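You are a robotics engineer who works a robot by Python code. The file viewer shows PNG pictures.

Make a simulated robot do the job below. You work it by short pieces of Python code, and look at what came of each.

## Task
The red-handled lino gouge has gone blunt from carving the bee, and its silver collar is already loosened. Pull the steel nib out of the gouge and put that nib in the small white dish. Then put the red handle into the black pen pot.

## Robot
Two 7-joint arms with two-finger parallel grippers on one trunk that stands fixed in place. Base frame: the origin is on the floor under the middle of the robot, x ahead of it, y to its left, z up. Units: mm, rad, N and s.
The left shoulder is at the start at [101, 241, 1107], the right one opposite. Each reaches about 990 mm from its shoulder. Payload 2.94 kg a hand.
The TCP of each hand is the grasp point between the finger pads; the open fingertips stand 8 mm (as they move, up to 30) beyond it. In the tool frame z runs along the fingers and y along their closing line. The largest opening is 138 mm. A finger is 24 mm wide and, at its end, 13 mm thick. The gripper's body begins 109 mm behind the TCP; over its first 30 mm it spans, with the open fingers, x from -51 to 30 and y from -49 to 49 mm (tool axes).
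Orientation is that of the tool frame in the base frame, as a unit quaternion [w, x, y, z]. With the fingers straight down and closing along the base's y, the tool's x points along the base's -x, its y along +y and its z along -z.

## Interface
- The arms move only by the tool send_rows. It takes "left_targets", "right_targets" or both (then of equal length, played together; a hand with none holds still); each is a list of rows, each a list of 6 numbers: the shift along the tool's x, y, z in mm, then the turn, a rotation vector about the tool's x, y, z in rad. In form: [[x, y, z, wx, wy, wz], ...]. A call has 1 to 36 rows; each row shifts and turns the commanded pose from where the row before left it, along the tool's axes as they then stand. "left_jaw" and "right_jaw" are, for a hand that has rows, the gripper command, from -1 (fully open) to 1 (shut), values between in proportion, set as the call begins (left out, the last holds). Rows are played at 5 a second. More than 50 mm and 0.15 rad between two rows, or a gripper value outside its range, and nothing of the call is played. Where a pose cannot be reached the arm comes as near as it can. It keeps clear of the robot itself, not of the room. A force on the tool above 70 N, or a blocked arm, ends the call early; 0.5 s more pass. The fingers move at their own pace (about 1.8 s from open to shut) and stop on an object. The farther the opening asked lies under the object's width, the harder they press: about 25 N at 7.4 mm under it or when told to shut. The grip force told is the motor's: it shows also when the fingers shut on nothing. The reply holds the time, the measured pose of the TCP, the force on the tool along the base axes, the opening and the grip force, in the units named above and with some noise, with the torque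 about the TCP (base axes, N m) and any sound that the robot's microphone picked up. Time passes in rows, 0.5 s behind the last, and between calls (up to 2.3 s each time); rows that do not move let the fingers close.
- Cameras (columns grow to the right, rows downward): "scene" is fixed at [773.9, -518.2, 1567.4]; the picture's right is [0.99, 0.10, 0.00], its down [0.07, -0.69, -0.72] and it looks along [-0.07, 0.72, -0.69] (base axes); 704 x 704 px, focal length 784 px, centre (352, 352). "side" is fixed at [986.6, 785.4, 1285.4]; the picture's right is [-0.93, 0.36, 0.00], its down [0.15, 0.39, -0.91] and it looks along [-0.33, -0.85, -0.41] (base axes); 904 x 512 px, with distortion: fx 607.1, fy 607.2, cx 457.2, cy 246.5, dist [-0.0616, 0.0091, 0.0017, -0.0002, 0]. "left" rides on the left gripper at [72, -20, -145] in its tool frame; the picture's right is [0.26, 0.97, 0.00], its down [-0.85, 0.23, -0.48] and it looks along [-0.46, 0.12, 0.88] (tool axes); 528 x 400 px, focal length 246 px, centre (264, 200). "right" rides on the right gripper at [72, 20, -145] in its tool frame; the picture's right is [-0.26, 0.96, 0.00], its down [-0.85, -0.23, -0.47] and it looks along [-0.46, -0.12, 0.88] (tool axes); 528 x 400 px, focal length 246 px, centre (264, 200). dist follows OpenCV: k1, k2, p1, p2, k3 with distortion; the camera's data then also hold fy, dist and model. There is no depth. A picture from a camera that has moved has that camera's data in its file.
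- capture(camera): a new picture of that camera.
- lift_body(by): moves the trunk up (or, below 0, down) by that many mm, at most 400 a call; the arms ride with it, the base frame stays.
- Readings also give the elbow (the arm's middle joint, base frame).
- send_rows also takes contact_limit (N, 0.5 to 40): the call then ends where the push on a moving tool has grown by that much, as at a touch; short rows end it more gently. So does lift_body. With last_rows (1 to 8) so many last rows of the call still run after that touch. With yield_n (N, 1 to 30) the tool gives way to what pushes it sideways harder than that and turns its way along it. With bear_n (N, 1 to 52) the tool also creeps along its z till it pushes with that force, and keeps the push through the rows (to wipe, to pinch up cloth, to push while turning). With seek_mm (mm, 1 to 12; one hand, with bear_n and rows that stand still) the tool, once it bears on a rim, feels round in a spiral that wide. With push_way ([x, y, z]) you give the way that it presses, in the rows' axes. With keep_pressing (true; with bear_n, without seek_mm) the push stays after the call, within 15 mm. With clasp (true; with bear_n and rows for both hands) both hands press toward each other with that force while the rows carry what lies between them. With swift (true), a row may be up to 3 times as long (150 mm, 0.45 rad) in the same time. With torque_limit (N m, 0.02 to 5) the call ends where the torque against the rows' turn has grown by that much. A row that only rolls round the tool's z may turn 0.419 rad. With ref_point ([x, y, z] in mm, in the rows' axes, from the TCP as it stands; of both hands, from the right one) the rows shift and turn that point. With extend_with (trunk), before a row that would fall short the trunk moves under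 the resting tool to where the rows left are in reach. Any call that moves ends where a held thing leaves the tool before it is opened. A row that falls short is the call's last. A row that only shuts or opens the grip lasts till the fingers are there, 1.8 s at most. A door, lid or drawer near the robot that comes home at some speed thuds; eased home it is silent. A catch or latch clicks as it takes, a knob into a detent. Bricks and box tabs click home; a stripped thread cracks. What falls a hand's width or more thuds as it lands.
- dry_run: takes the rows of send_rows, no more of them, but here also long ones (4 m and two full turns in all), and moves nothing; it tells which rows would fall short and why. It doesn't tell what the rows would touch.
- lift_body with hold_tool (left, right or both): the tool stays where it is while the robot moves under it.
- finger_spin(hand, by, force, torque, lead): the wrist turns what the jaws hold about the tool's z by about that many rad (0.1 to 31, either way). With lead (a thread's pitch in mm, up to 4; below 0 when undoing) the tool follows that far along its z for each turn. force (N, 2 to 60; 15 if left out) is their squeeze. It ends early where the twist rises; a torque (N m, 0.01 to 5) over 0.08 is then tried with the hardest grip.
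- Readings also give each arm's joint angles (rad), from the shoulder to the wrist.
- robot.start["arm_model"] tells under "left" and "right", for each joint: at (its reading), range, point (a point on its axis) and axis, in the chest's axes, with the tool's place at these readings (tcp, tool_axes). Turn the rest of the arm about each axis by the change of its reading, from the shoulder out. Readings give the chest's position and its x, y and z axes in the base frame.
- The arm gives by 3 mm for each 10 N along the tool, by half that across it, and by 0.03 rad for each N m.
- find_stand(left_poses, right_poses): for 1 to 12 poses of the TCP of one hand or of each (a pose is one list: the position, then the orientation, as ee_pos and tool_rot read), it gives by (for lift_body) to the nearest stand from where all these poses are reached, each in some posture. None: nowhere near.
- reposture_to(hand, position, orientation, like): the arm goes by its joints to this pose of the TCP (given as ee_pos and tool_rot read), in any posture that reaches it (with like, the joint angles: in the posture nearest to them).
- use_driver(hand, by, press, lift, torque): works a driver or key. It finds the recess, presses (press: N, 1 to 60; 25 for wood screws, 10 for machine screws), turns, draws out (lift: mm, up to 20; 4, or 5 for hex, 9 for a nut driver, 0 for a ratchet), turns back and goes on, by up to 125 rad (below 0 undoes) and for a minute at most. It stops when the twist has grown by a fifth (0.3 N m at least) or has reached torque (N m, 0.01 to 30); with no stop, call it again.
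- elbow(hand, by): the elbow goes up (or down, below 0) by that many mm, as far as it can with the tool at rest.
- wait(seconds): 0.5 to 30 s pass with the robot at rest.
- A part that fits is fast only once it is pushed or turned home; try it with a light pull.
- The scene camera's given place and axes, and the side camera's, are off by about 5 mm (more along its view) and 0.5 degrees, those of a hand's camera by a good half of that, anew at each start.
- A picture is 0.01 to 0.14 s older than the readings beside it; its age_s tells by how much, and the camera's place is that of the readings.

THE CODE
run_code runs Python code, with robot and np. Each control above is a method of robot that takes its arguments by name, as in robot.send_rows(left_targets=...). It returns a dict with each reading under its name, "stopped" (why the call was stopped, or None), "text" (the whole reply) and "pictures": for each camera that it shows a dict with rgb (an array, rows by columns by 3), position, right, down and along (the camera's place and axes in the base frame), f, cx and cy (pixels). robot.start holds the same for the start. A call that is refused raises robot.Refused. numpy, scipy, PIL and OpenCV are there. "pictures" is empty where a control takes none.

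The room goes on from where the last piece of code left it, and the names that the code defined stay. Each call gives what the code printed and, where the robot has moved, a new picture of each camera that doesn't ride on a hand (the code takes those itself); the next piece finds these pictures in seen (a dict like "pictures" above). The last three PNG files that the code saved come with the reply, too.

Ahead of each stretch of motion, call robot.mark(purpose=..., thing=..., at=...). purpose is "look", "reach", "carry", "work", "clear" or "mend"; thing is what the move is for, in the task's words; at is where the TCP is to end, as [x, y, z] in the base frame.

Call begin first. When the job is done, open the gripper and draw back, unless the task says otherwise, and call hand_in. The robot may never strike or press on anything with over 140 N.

Request:
begin()

```text
The code runs in /workdir/runs/start0.
clock: 0.0
left_ee_pos: [617.7, 342.8, 1129.5]
left_tool_rot: [0.0, 0.0, 1.0, 0.001]
left_wrist_force: [-0.1, 0.3, 1.0]
left_ft_torque: [0.01, -0.04, 0.0]
left_width: 138.0
left_gripper_force: 0.1
left_joint angles: [1.827, 1.295, -1.012, 1.597, 1.913, -2.011, 0.826]
left_elbow: [337.4, 506.9, 1230.6]
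right_ee_pos: [559.4, -226.2, 1158.1]
right_tool_rot: [0.001, 0.0, 1.0, 0.0]
right_wrist_force: [-0.8, 0.0, 0.0]
right_ft_torque: [-0.02, -0.02, -0.01]
right_width: 138.1
right_gripper_force: 0.0
right_joint angles: [1.97, 1.183, -1.147, 1.408, -1.23, 2.011, -2.374]
right_elbow: [362.2, -465.0, 1261.7]
trunk travel left (down, up): [-258.0, 476.0]
chest position: [58.0, 0.8, 1086.5]
chest axes: [[0.9875, -0.0002, -0.1576], [0.0002, 1.0, -0.0001], [0.1576, 0.0, 0.9875]]
at 0 s; pictures: scene, side
```

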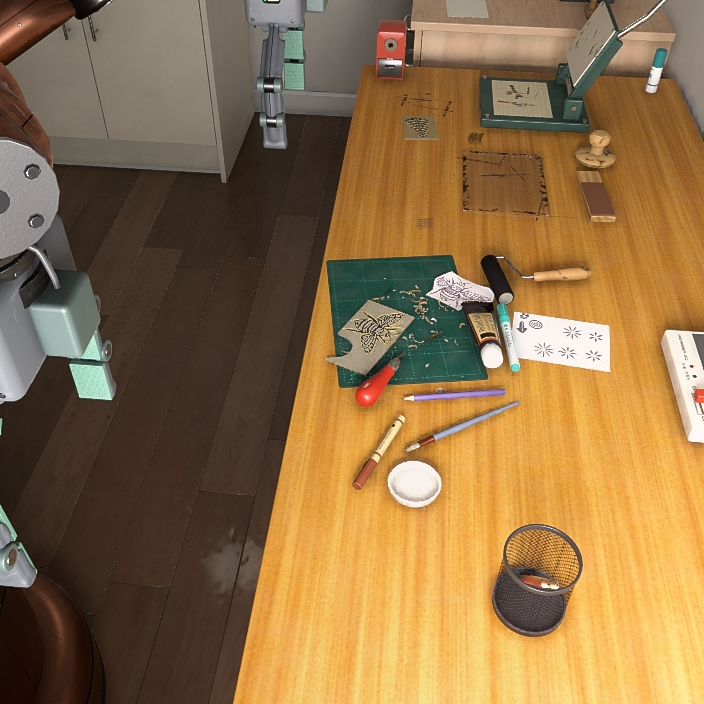

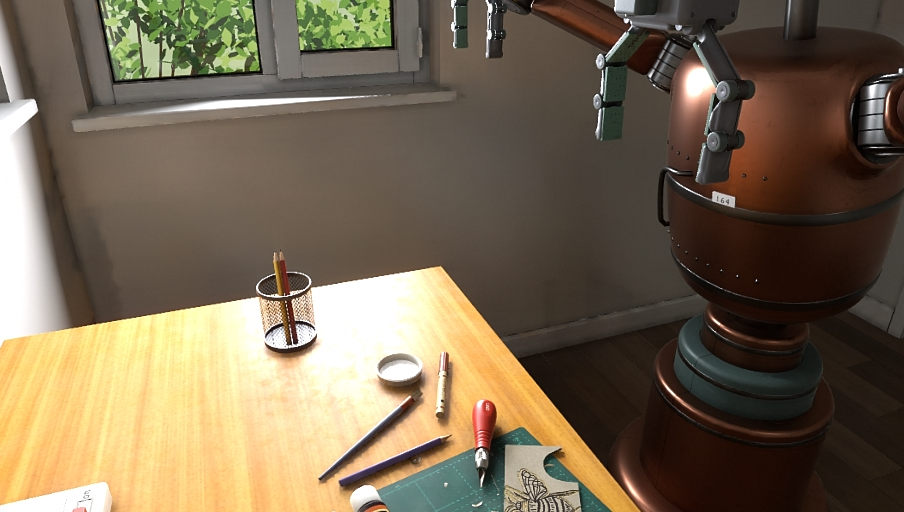

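```python
from PIL import Image
import cv2, json
print(robot.start.keys())
P=robot.start['pictures']
for k,v in P.items():
    print(k,{a:b for a,b in v.items() if a!='rgb'})
def crop(p,box,s,name):
    im=Image.fromarray(p['rgb'] if isinstance(p,dict) else p).crop(box)
    im=im.resize((int(im.width*s),int(im.height*s)),Image.LANCZOS); im.save(name)
crop(P['scene'],(320,310,470,460),6,'a.png')
crop(P['side'],(420,380,560,512),7,'b.png')
l=robot.capture(camera='left'); r=robot.capture(camera='right')
print(l.keys())
L=l['pictures']['left'];R=r['pictures']['right']
Image.fromarray(np.hstack([L['rgb'],R['rgb']])).resize((1584,600),Image.LANCZOS).save('c.png')
print({a:b for a,b in L.items() if a!='rgb'})
print(robot.start['arm_model'])
```

```text
dict_keys(['stopped', 'text', 'clock', 'left_ee_pos', 'left_tool_rot', 'left_wrist_force', 'left_ft_torque', 'left_width', 'left_gripper_force', 'left_joint angles', 'left_elbow', 'right_ee_pos', 'right_tool_rot', 'right_wrist_force', 'right_ft_torque', 'right_width', 'right_gripper_force', 'right_joint angles', 'right_elbow', 'trunk travel left (down, up)', 'chest position', 'chest axes', 'pictures', 'arm_model'])
scene {'position': array([ 773.9, -518.2, 1567.4]), 'right': array([0.9949, 0.101 , 0.    ]), 'down': array([ 0.0701, -0.6902, -0.7202]), 'along': array([-0.0727,  0.7165, -0.6938]), 'f': 784.1, 'cx': 352.0, 'cy': 352.0, 'age_s': 0.052}
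right {'position': array([ 485.4, -206.3, 1305.1]), 'right': array([ 2.616e-01,  9.652e-01, -1.000e-04]), 'down': array([ 0.8488, -0.23  ,  0.4761]), 'along': array([ 0.4596, -0.1246, -0.8794]), 'f': 246.0, 'cx': 264.0, 'cy': 200.0, 'age_s': 0.027}
left {'position': array([ 546.5,  323.8, 1274.3]), 'right': array([-0.2623,  0.965 , -0.0018]), 'down': array([0.8483, 0.2316, 0.4762]), 'along': array([ 0.4601,  0.1234, -0.8793]), 'f': 246.0, 'cx': 264.0, 'cy': 200.0, 'age_s': 0.022}
side {'position': array([ 986.6,  785.4, 1285.4]), 'right': array([-0.9319,  0.3628,  0.    ]), 'down': array([ 0.1503,  0.386 , -0.9102]), 'along': array([-0.3302, -0.8482, -0.4142]), 'f': 607.1, 'cx': 457.2, 'cy': 246.5, 'fy': 607.2, 'dist': array([-0.0616,  0.0091,  0.0017, -0.0002,  0.    ]), 'model': 'radial', 'age_s': 0.038}
dict_keys(['stopped', 'text', 'taken', 'pictures'])
{'position': array([ 546.5,  323.8, 1274.3]), 'right': array([-0.2623,  0.965 , -0.0018]), 'down': array([0.8483, 0.2316, 0.4762]), 'along': array([ 0.4601,  0.1234, -0.8793]), 'f': 246.0, 'cx': 264.0, 'cy': 200.0, 'age_s': 0.022}
{'left': {'at': [1.82823, 1.29521, -1.01194, 1.59645, 1.91306, -2.0101, 0.82572], 'range': [[-1.15192, 2.96706], [-0.40143, 2.56563], [-2.56563, 2.56563], [0.03491, 2.51327], [-2.86234, 2.86234], [-2.00713, 2.00713], [-3.00197, 3.00197]], 'point': [[19.5, 174.9, 0.1], [40.6, 240.7, 26.3], [99.8, 326.1, 69.0], [255.2, 505.0, 185.5], [331.9, 455.0, 255.1], [506.1, 343.0, 384.1], [514.8, 343.0, 329.8]], 'axis': [[0.0001, -0.9553, -0.2956], [-0.2549, -0.2858, 0.9237], [-0.5263, -0.7604, -0.3805], [0.6463, -0.0668, -0.7602], [-0.539, 0.6652, -0.5167], [-0.7258, -0.6781, -0.1159], [-0.1577, 0.0, 0.9875]], 'slides': [False, False, False, False, False, False, False], 'tcp': [546.6, 343.0, 130.3], 'tool_axes':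 [[-0.9875, -0.0001, -0.1577], [-0.0001, 1.0, 0.0], [0.1577, 0.0, -0.9875]]}, 'right': {'at': [1.971, 1.18351, -1.14668, 1.40831, -1.22958, 2.00992, -2.37365], 'range': [[-1.15192, 2.96706], [-0.40143, 2.56563], [-2.56563, 2.56563], [0.03491, 2.51327], [-2.86234, 2.86234], [-2.00713, 2.00713], [-3.00197, 3.00197]], 'point': [[19.5, -175.0, 0.1], [39.6, -240.0, 29.1], [105.3, -314.7, 81.3], [273.8, -465.5, 217.5], [353.3, -420.6, 287.5], [443.9, -225.9, 403.2], [452.5, -225.9, 348.9]], 'axis': [[-0.0001, -0.9554, 0.2955], [0.3899, -0.2721, -0.8797], [0.5842, -0.6654, 0.4648], [-0.6483, -0.038, 0.7604], [0.5764, 0.6281, 0.5228], [-0.6858, 0.7197, -0.1086], [0.1572, 0.0008, -0.9876]], 'slides': [False, False, False, False, False, False, False], 'tcp': [484.3, -225.7, 149.4], 'tool_axes': [[-0.9876, 0.0005, -0.1572], [0.0004, 1.0, 0.0008], [0.1572, 0.0008, -0.9876]]}}
at 0 s; pictures: a.png, b.png, c.png
```

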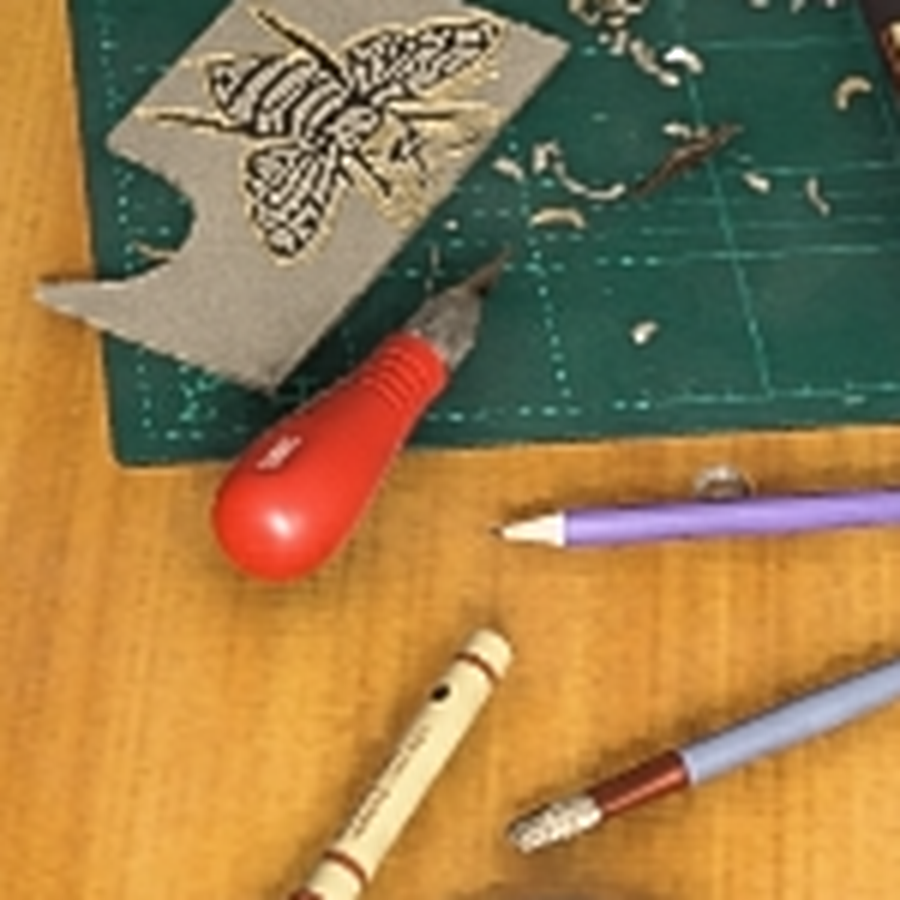

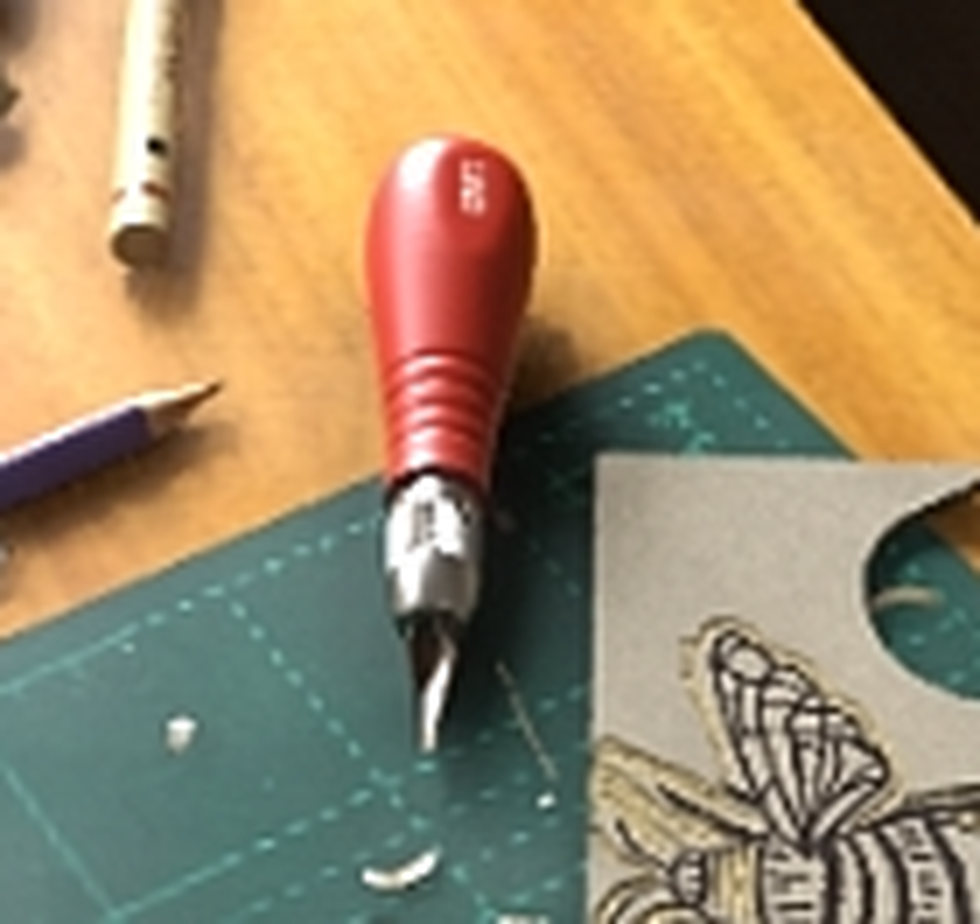

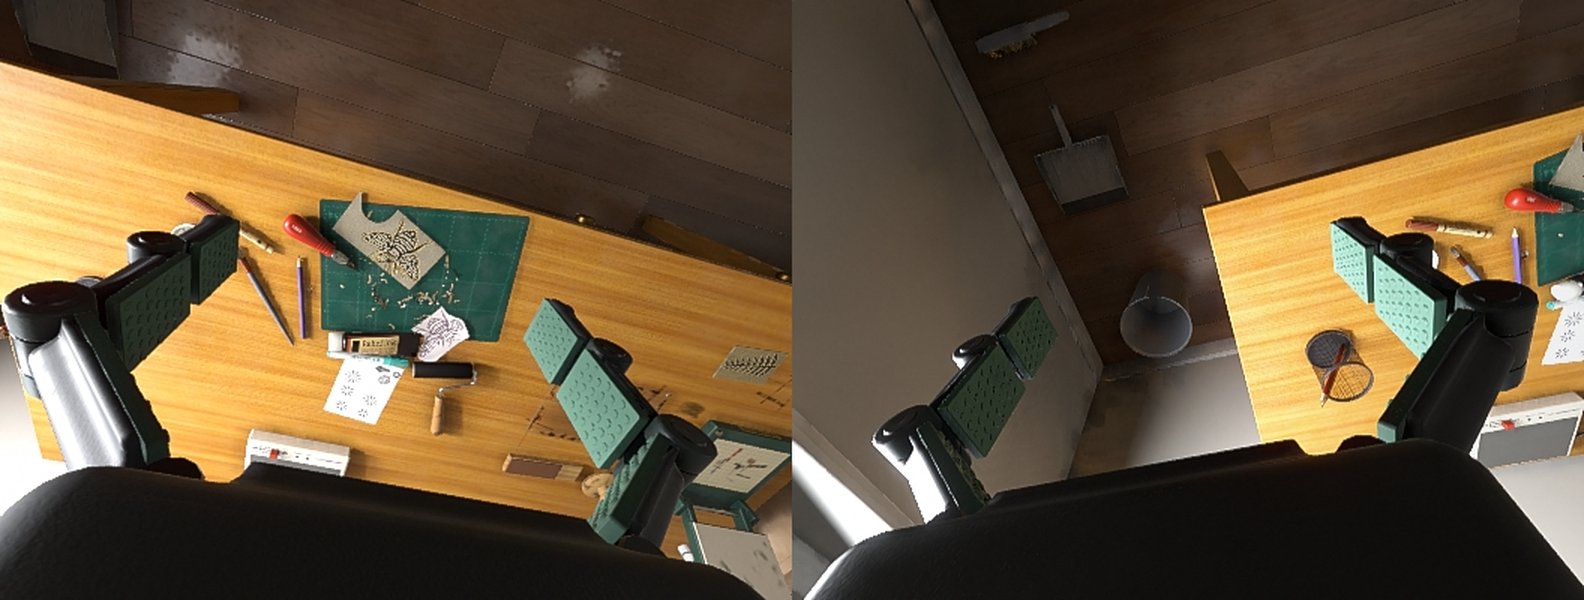

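```python
from scipy.spatial.transform import Rotation as Rot
np.set_printoptions(precision=3,suppress=True,linewidth=160)
def ray(p,uv):
    u,v=uv
    if 'dist' in p and p['dist'] is not None:
        K=np.array([[p['f'],0,p['cx']],[0,p.get('fy',p['f']),p['cy']],[0,0,1]])
        x,y=cv2.undistortPoints(np.array([[[u,v]]],float),K,np.array(p['dist'],float))[0,0]
    else:
        x=(u-p['cx'])/p['f'];y=(v-p['cy'])/p['f']
    d=np.array(p['along'])+x*np.array(p['right'])+y*np.array(p['down'])
    return np.array(p['position'],float),d/np.linalg.norm(d)
def proj(p,X):
    d=np.array(X,float)-p['position']
    z=d@p['along'];x=d@p['right']/z;y=d@p['down']/z
    if 'dist' in p and p['dist'] is not None:
        k1,k2,p1,p2,k3=p['dist'];r2=x*x+y*y;k=1+k1*r2+k2*r2**2+k3*r2**3
        x,y=x*k+2*p1*x*y+p2*(r2+2*x*x),y*k+p1*(r2+2*y*y)+2*p2*x*y
    return np.array([p['cx']+p['f']*x,p['cy']+p.get('fy',p['f'])*y])
def tri(obs):
    A=np.zeros((3,3));b=np.zeros(3)
    for p,uv in obs:
        o,d=ray(p,uv);M=np.eye(3)-np.outer(d,d);A+=M;b+=M@o
    X=np.linalg.solve(A,b)
    return X,[np.round(proj(p,X)-uv,1) for p,uv in obs]
def onz(p,uv,z):
    o,d=ray(p,uv);return o+d*(z-o[2])/d[2]
S=P['scene'];D=P['side']
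sa=lambda x,y:np.array([320+x/6,310+y/6]); sb=lambda x,y:np.array([420+x/7,380+y/7])
print('mat corner',tri([(S,sa(118,467)),(D,sb(712,328))]))
print('pencil tip',tri([(S,sa(492,531)),(D,sb(224,383))]))
print('lino corner',tri([(S,sa(273,392)),(D,sb(597,455))]))
print('chip',tri([(S,sa(643,332)),(D,sb(181,731))]))
print('nib tip',tri([(S,sa(507,250)),(D,sb(428,750))]))
print('bulb',tri([(S,sa(283,512)),(D,sb(453,225))]))
print('collar start',tri([(S,sa(420,355)),(D,sb(437,500))]))
print('dish',tri([(S,(414.5,482)),(D,(399.5,366))]))
print('pot rim',tri([(S,(542.5,559)),(D,(284.5,285))]))
print('pot base',tri([(S,(529,603)),(D,(290.5,337))]))
crop(L,(160,110,300,210),7,'a.png')
crop(P['scene'],(370,440,610,660),4,'b.png')
crop(P['side'],(230,235,460,420),4,'c.png')
```

```text
mat corner (array([682.729, 245.683, 752.705]), [array([2.8, 1.4]), array([ 3.2, -1.2])])
pencil tip (array([772.862, 231.007, 756.488]), [array([3.2, 1.2]), array([ 3.6, -1. ])])
lino corner (array([717.851, 271.141, 755.912]), [array([3.1, 1.4]), array([ 3.7, -1.2])])
chip (array([806.823, 302.957, 754.027]), [array([3.7, 1.2]), array([ 4.8, -1.2])])
nib tip (array([772.199, 324.298, 757.669]), [array([3.6, 1.4]), array([ 4.8, -1.4])])
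bulb (array([724.077, 220.118, 769.236]), [array([2.9, 1.2]), array([ 3.2, -1. ])])
collar start (array([752.378, 279.27 , 764.246]), [array([3. , 1.2]), array([ 3.7, -1.1])])
dish (array([796.63 ,  81.076, 766.955]), [array([3.8, 1.2]), array([ 3.3, -0.7])])
pot rim (array([931.382, -65.608, 851.149]), [array([5.5, 0.7]), array([ 3.7, -0. ])])
pot base (array([932.468, -65.023, 758.619]), [array([5.5, 0.8]), array([ 3.9, -0.1])])
at 0 s; pictures: a.png, b.png, c.png
```

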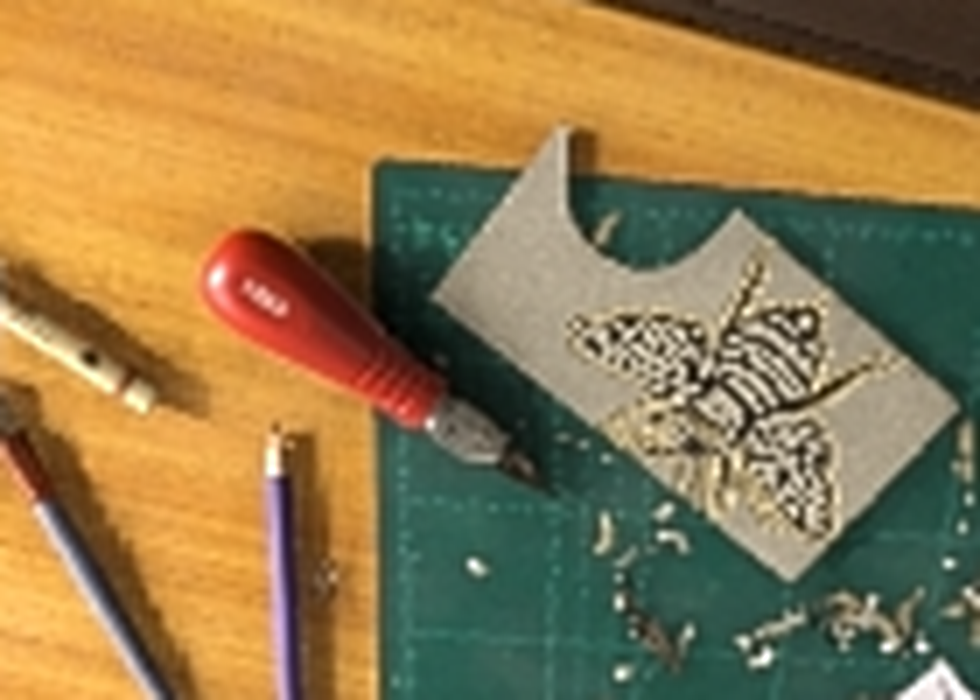

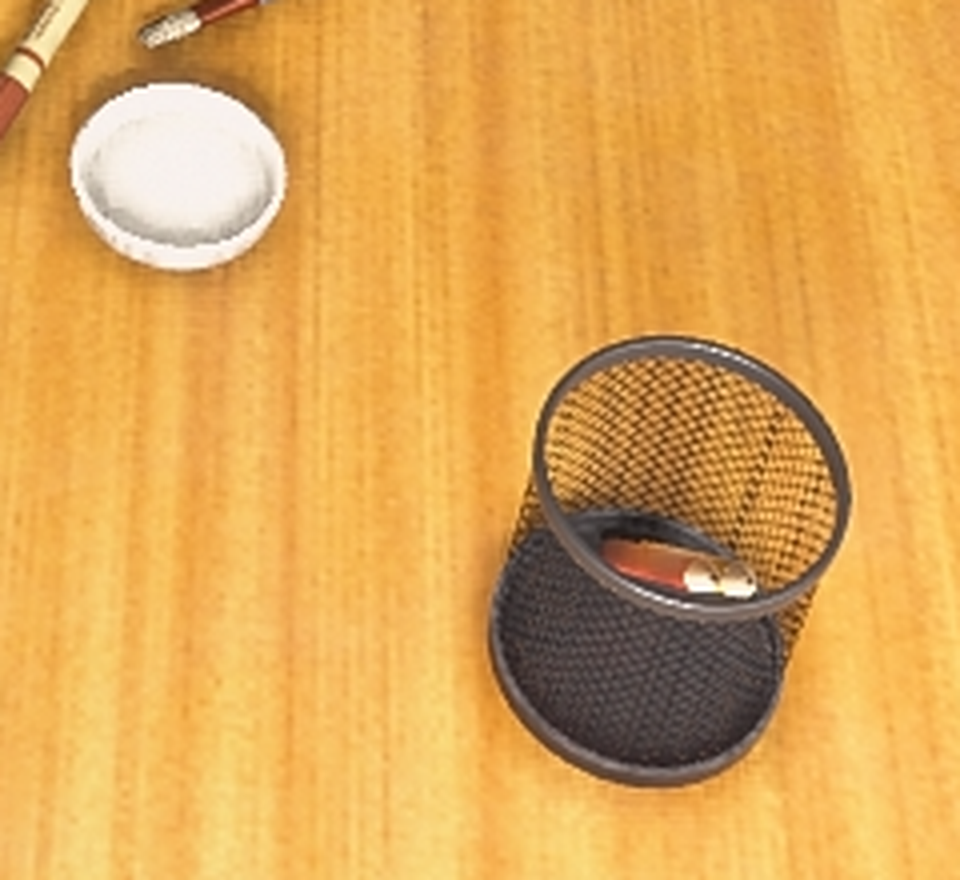

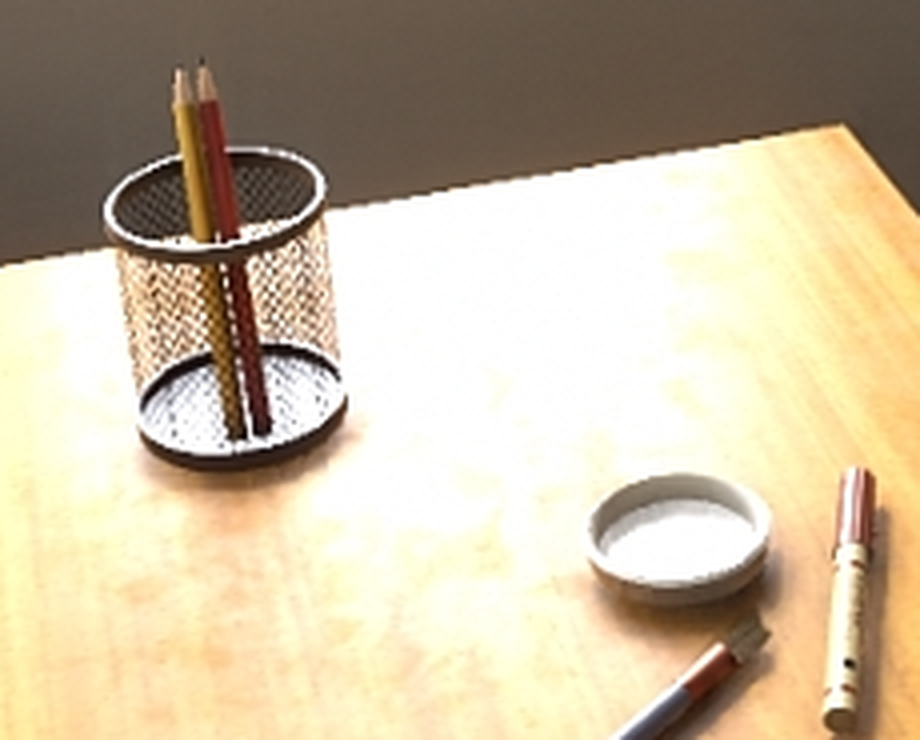

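```python
def projN(p,X):
    d=X-p['position']
    z=d@p['along'];x=d@p['right']/z;y=d@p['down']/z
    if 'dist' in p and p['dist'] is not None:
        k1,k2,p1,p2,k3=p['dist'];r2=x*x+y*y;k=1+k1*r2+k2*r2**2+k3*r2**3
        x,y=x*k+2*p1*x*y+p2*(r2+2*x*x),y*k+p1*(r2+2*y*y)+2*p2*x*y
    return np.stack([p['cx']+p['f']*x,p['cy']+p.get('fy',p['f'])*y],-1)
def rect(p,x0,x1,y0,y1,z,s):
    # image: columns = -y, rows = -x (robot's view)
    xs=x1-(np.arange(int((x1-x0)*s))+.5)/s; ys=y1-(np.arange(int((y1-y0)*s))+.5)/s
    X=np.stack(np.broadcast_arrays(xs[:,None],ys[None,:],z),-1).astype(float)
    uv=projN(p,X).astype(np.float32)-0.5
    return cv2.remap(np.ascontiguousarray(p['rgb']),uv[...,0],uv[...,1],cv2.INTER_CUBIC)
def avg(cam,n=6):
    ps=[robot.capture(camera=cam)['pictures'][cam] for i in range(n)]
    p=dict(ps[-1]); p['rgb']=np.mean([q['rgb'].astype(float) for q in ps],0).round().astype(np.uint8)
    for k in ['position','right','down','along']: p[k]=np.mean([q[k] for q in ps],0)
    return p
S0=avg('scene');D0=avg('side');L0=avg('left');R0=avg('right')
ims=[rect(p,620,1060,-150,560,751,1.1) for p in (S0,D0,L0,R0)]
Image.fromarray(np.vstack([np.hstack(ims[:2]),np.hstack(ims[2:])])).save('a.png')
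crop(L0,(110,110,370,300),5,'b.png')
crop(R0,(268,70,528,310),5,'c.png')
```

```text
at 0 s; pictures: a.png, b.png, c.png
```

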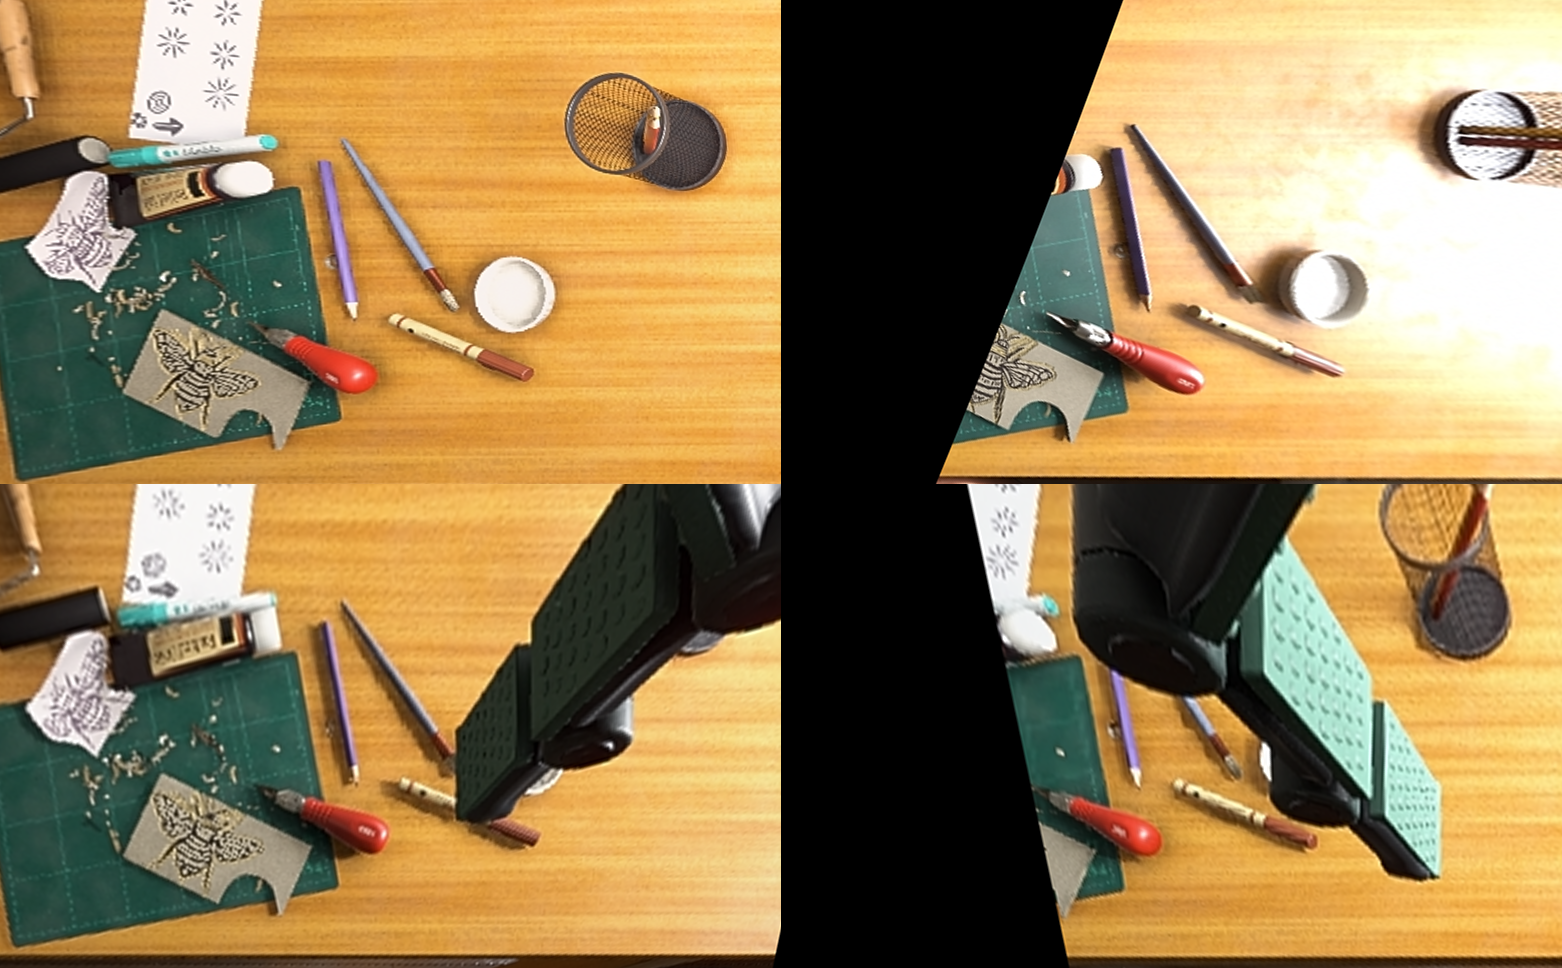

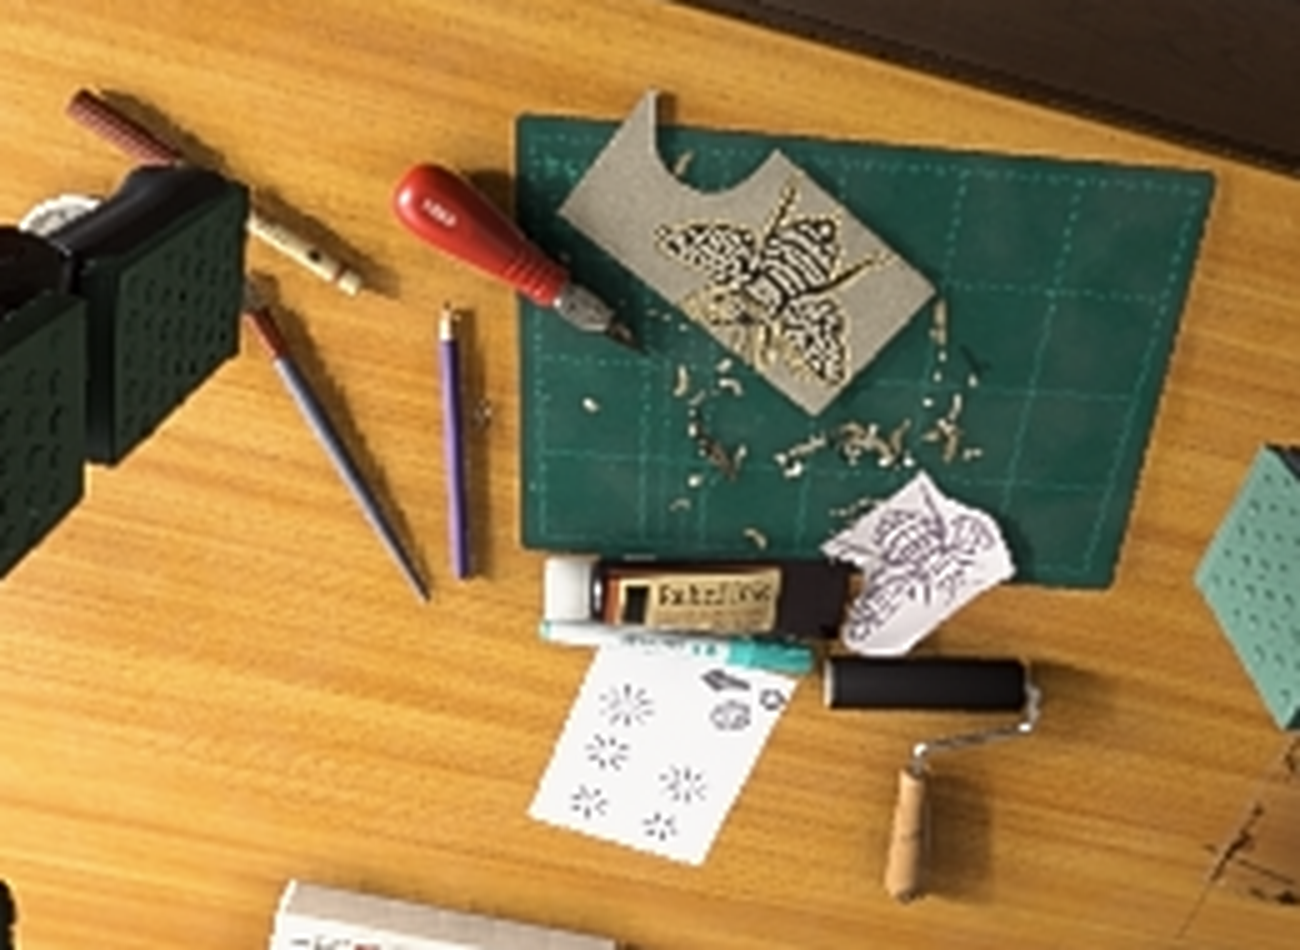

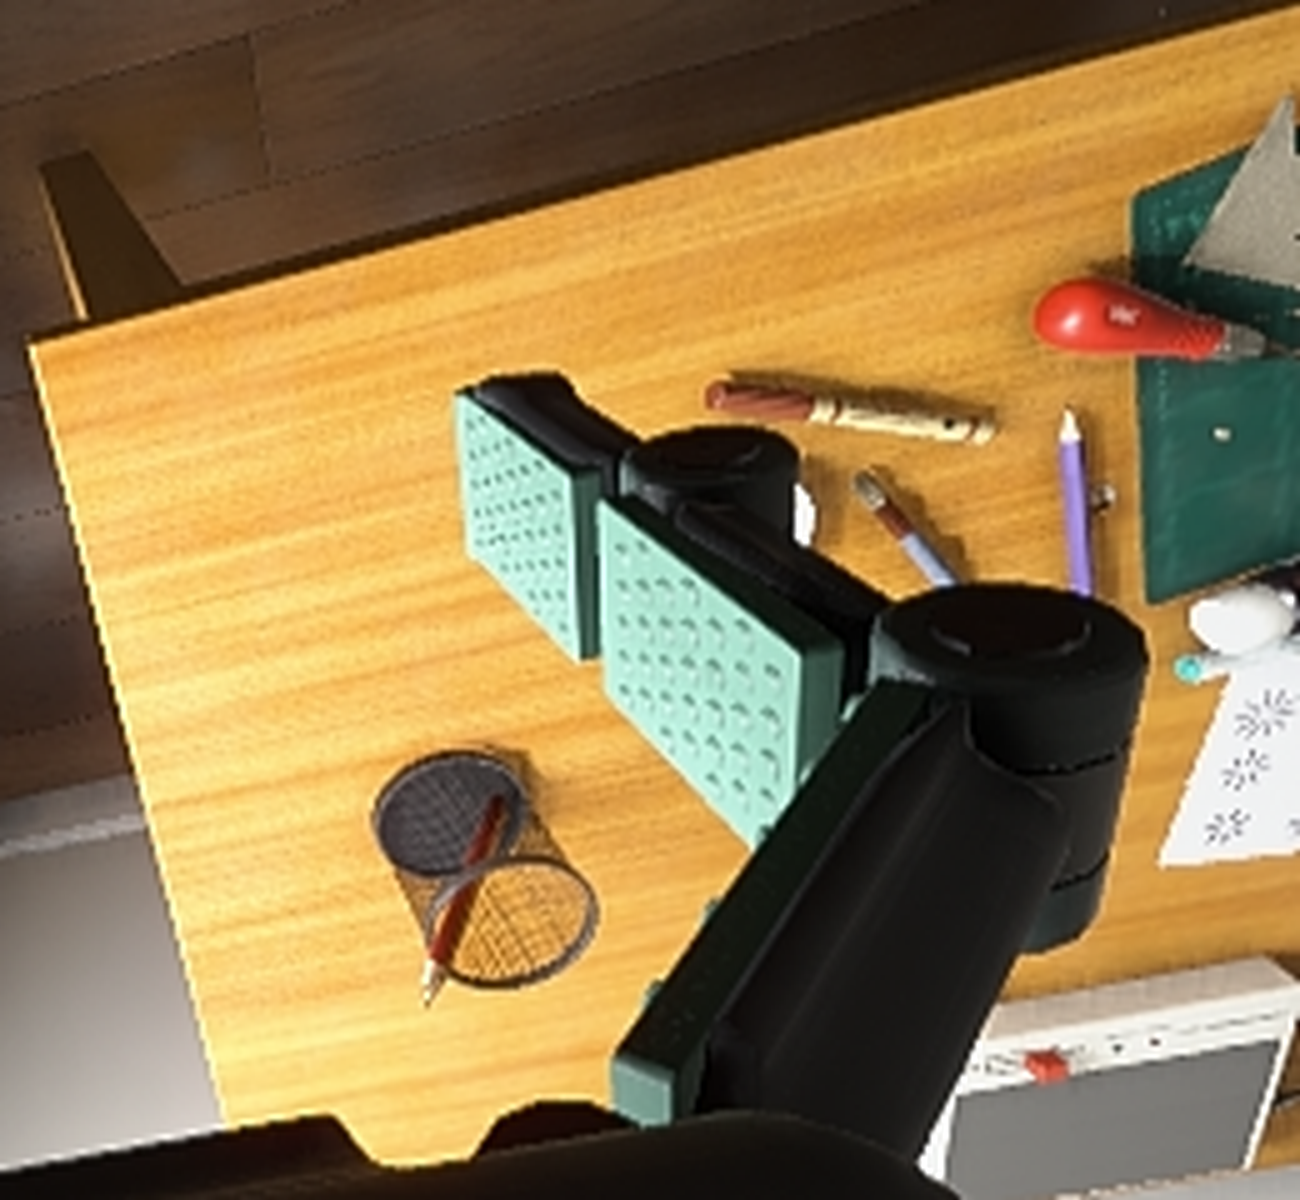

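```python
crop(S0,(315,240,625,500),4,'a.png')
crop(D0,(300,250,600,512),4,'b.png')
crop(D0,(430,0,780,200),4,'c.png')
```

```text
at 0 s; pictures: a.png, b.png, c.png
```

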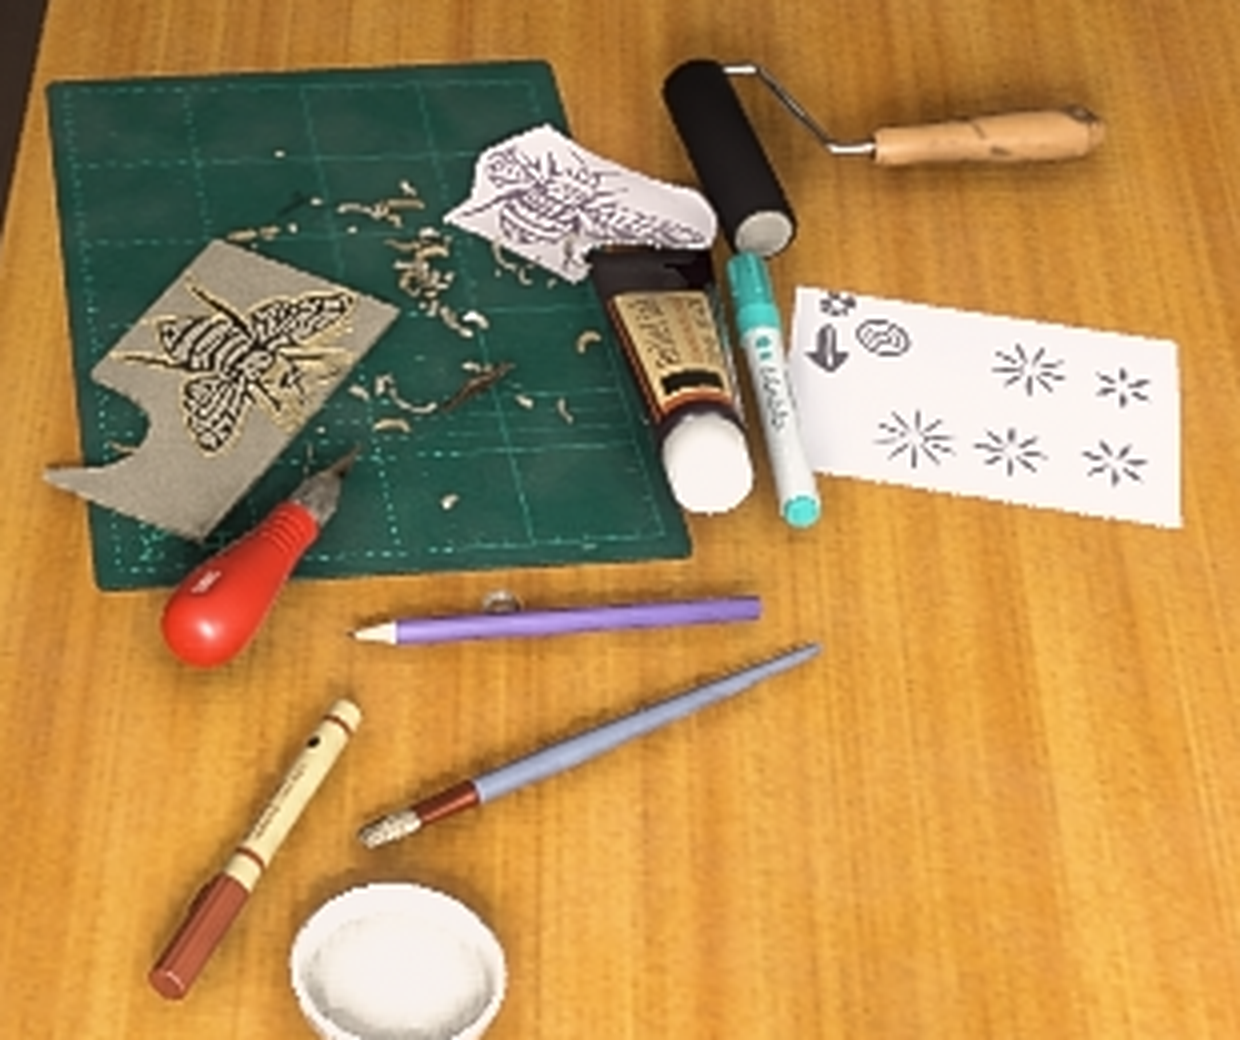

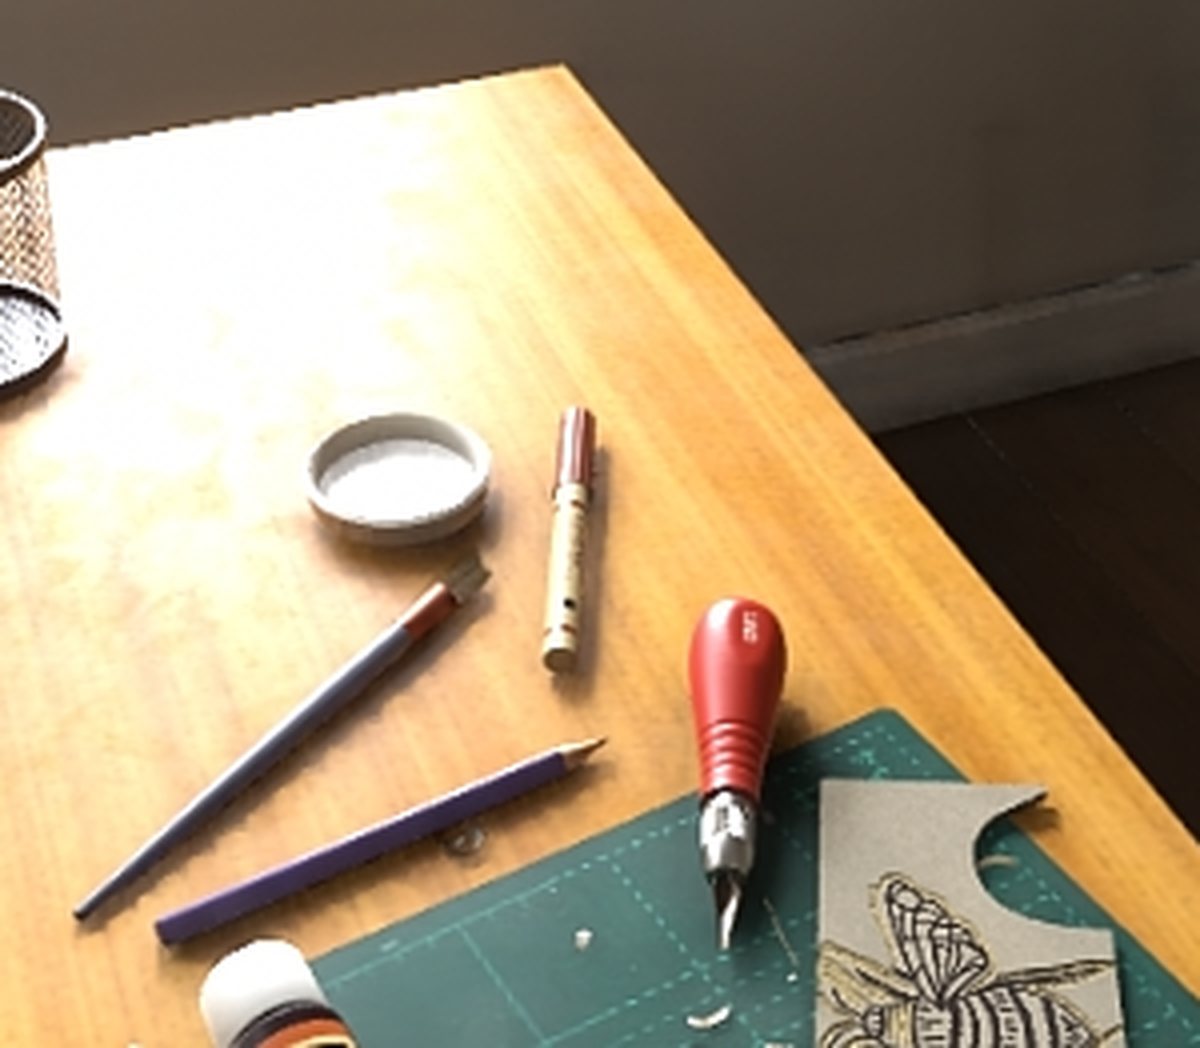

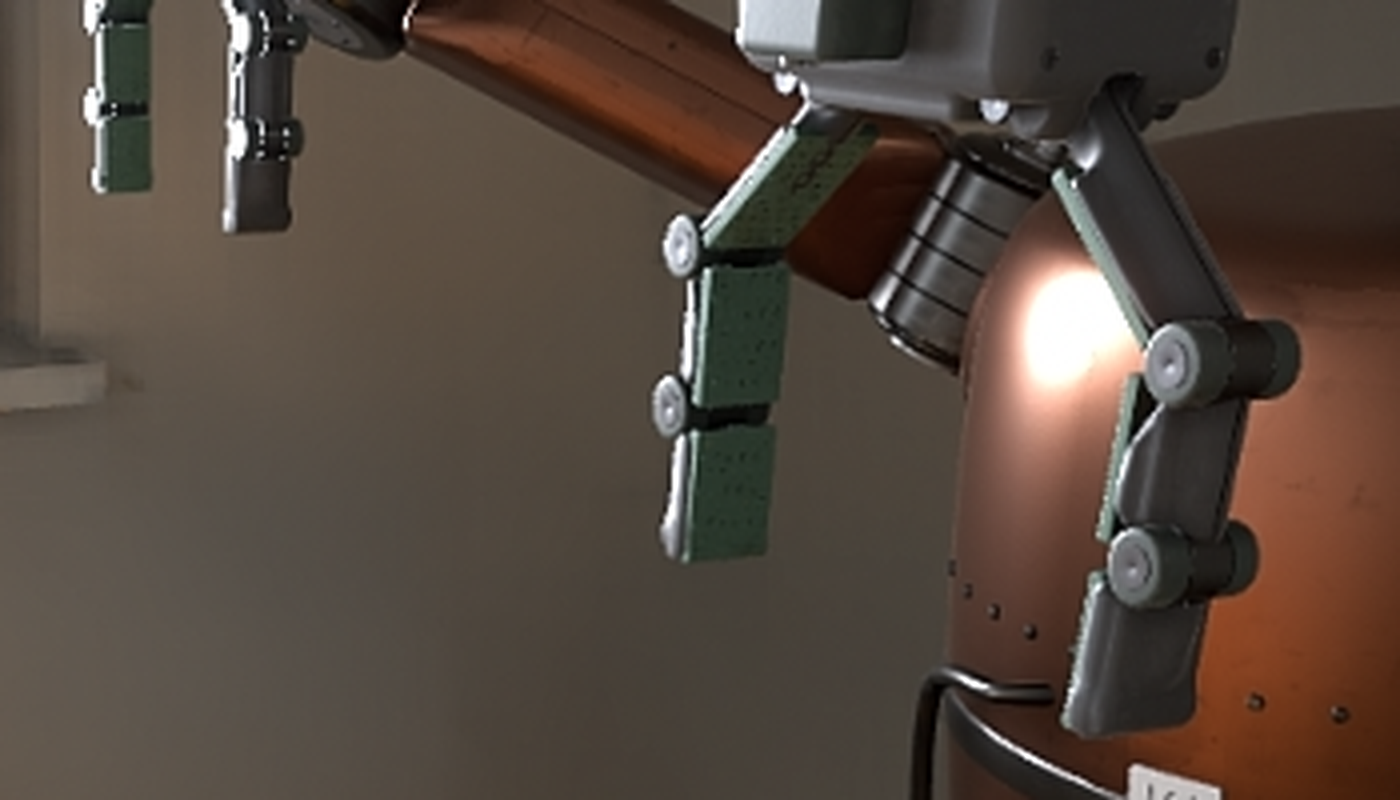

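```python
from PIL import ImageDraw
def q2R(q): return Rot.from_quat([q[1],q[2],q[3],q[0]]).as_matrix()
def R2q(R):
    x,y,z,w=Rot.from_matrix(R).as_quat(); return [w,x,y,z]
st=robot.start
def pose(r,h): return np.array(r[h+'_ee_pos'],float),q2R(r[h+'_tool_rot'])
def over(p,box,s,pts=(),lines=(),col=(255,0,255)):
    im=Image.fromarray(p['rgb']).crop(box); im=im.resize((int(im.width*s),int(im.height*s)),Image.LANCZOS)
    d=ImageDraw.Draw(im)
    f=lambda X:tuple((proj(p,X)-np.array(box[:2]))*s)
    for X in pts:
        u,v=f(X); d.line([u-4,v,u+4,v],fill=col); d.line([u,v-4,u,v+4],fill=col)
    for l in lines: d.line([f(X) for X in l],fill=col)
    return im
def cat(ims,name):
    W=sum(i.width for i in ims);H=max(i.height for i in ims);o=Image.new('RGB',(W,H));x=0
    for i in ims:o.paste(i,(x,0));x+=i.width
    o.save(name)
def tips(r,h,w=138,z=8):
    p,Rm=pose(r,h); return [p+Rm@np.array([a*12,b*w/2,z]) for a in(-1,1) for b in(-1,1)]
tl=tips(st,'left');tr=tips(st,'right')
cat([over(S0,(240,10,340,160),5,tl),over(S0,(30,300,130,450),5,tr),over(S0,(0,480,100,630),5,tr)],'a.png')
cat([over(D0,(440,0,540,100),5,tr),over(D0,(570,90,770,200),5,tl)],'b.png')
cat([over(L0,(110,130,180,220),5,tl),over(L0,(335,185,405,275),5,tl),over(R0,(125,185,195,275),5,tr),over(R0,(345,130,415,220),5,tr)],'c.png')
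for h,p in(('left',L0),('right',R0)):
    t,Rm=pose(st,h); print(h,Rm.T@(p['position']-t),Rm.T@p['right'],Rm.T@p['down'],Rm.T@p['along'])
```

```text
left [  71.2    -18.71  -144.838] [0.262 0.965 0.004] [-0.848  0.233 -0.476] [-0.46   0.122  0.88 ]
right [  73.706   19.9   -147.148] [-0.262  0.965  0.001] [-0.85  -0.23  -0.474] [-0.458 -0.125  0.88 ]
at 0 s; pictures: a.png, b.png, c.png
```

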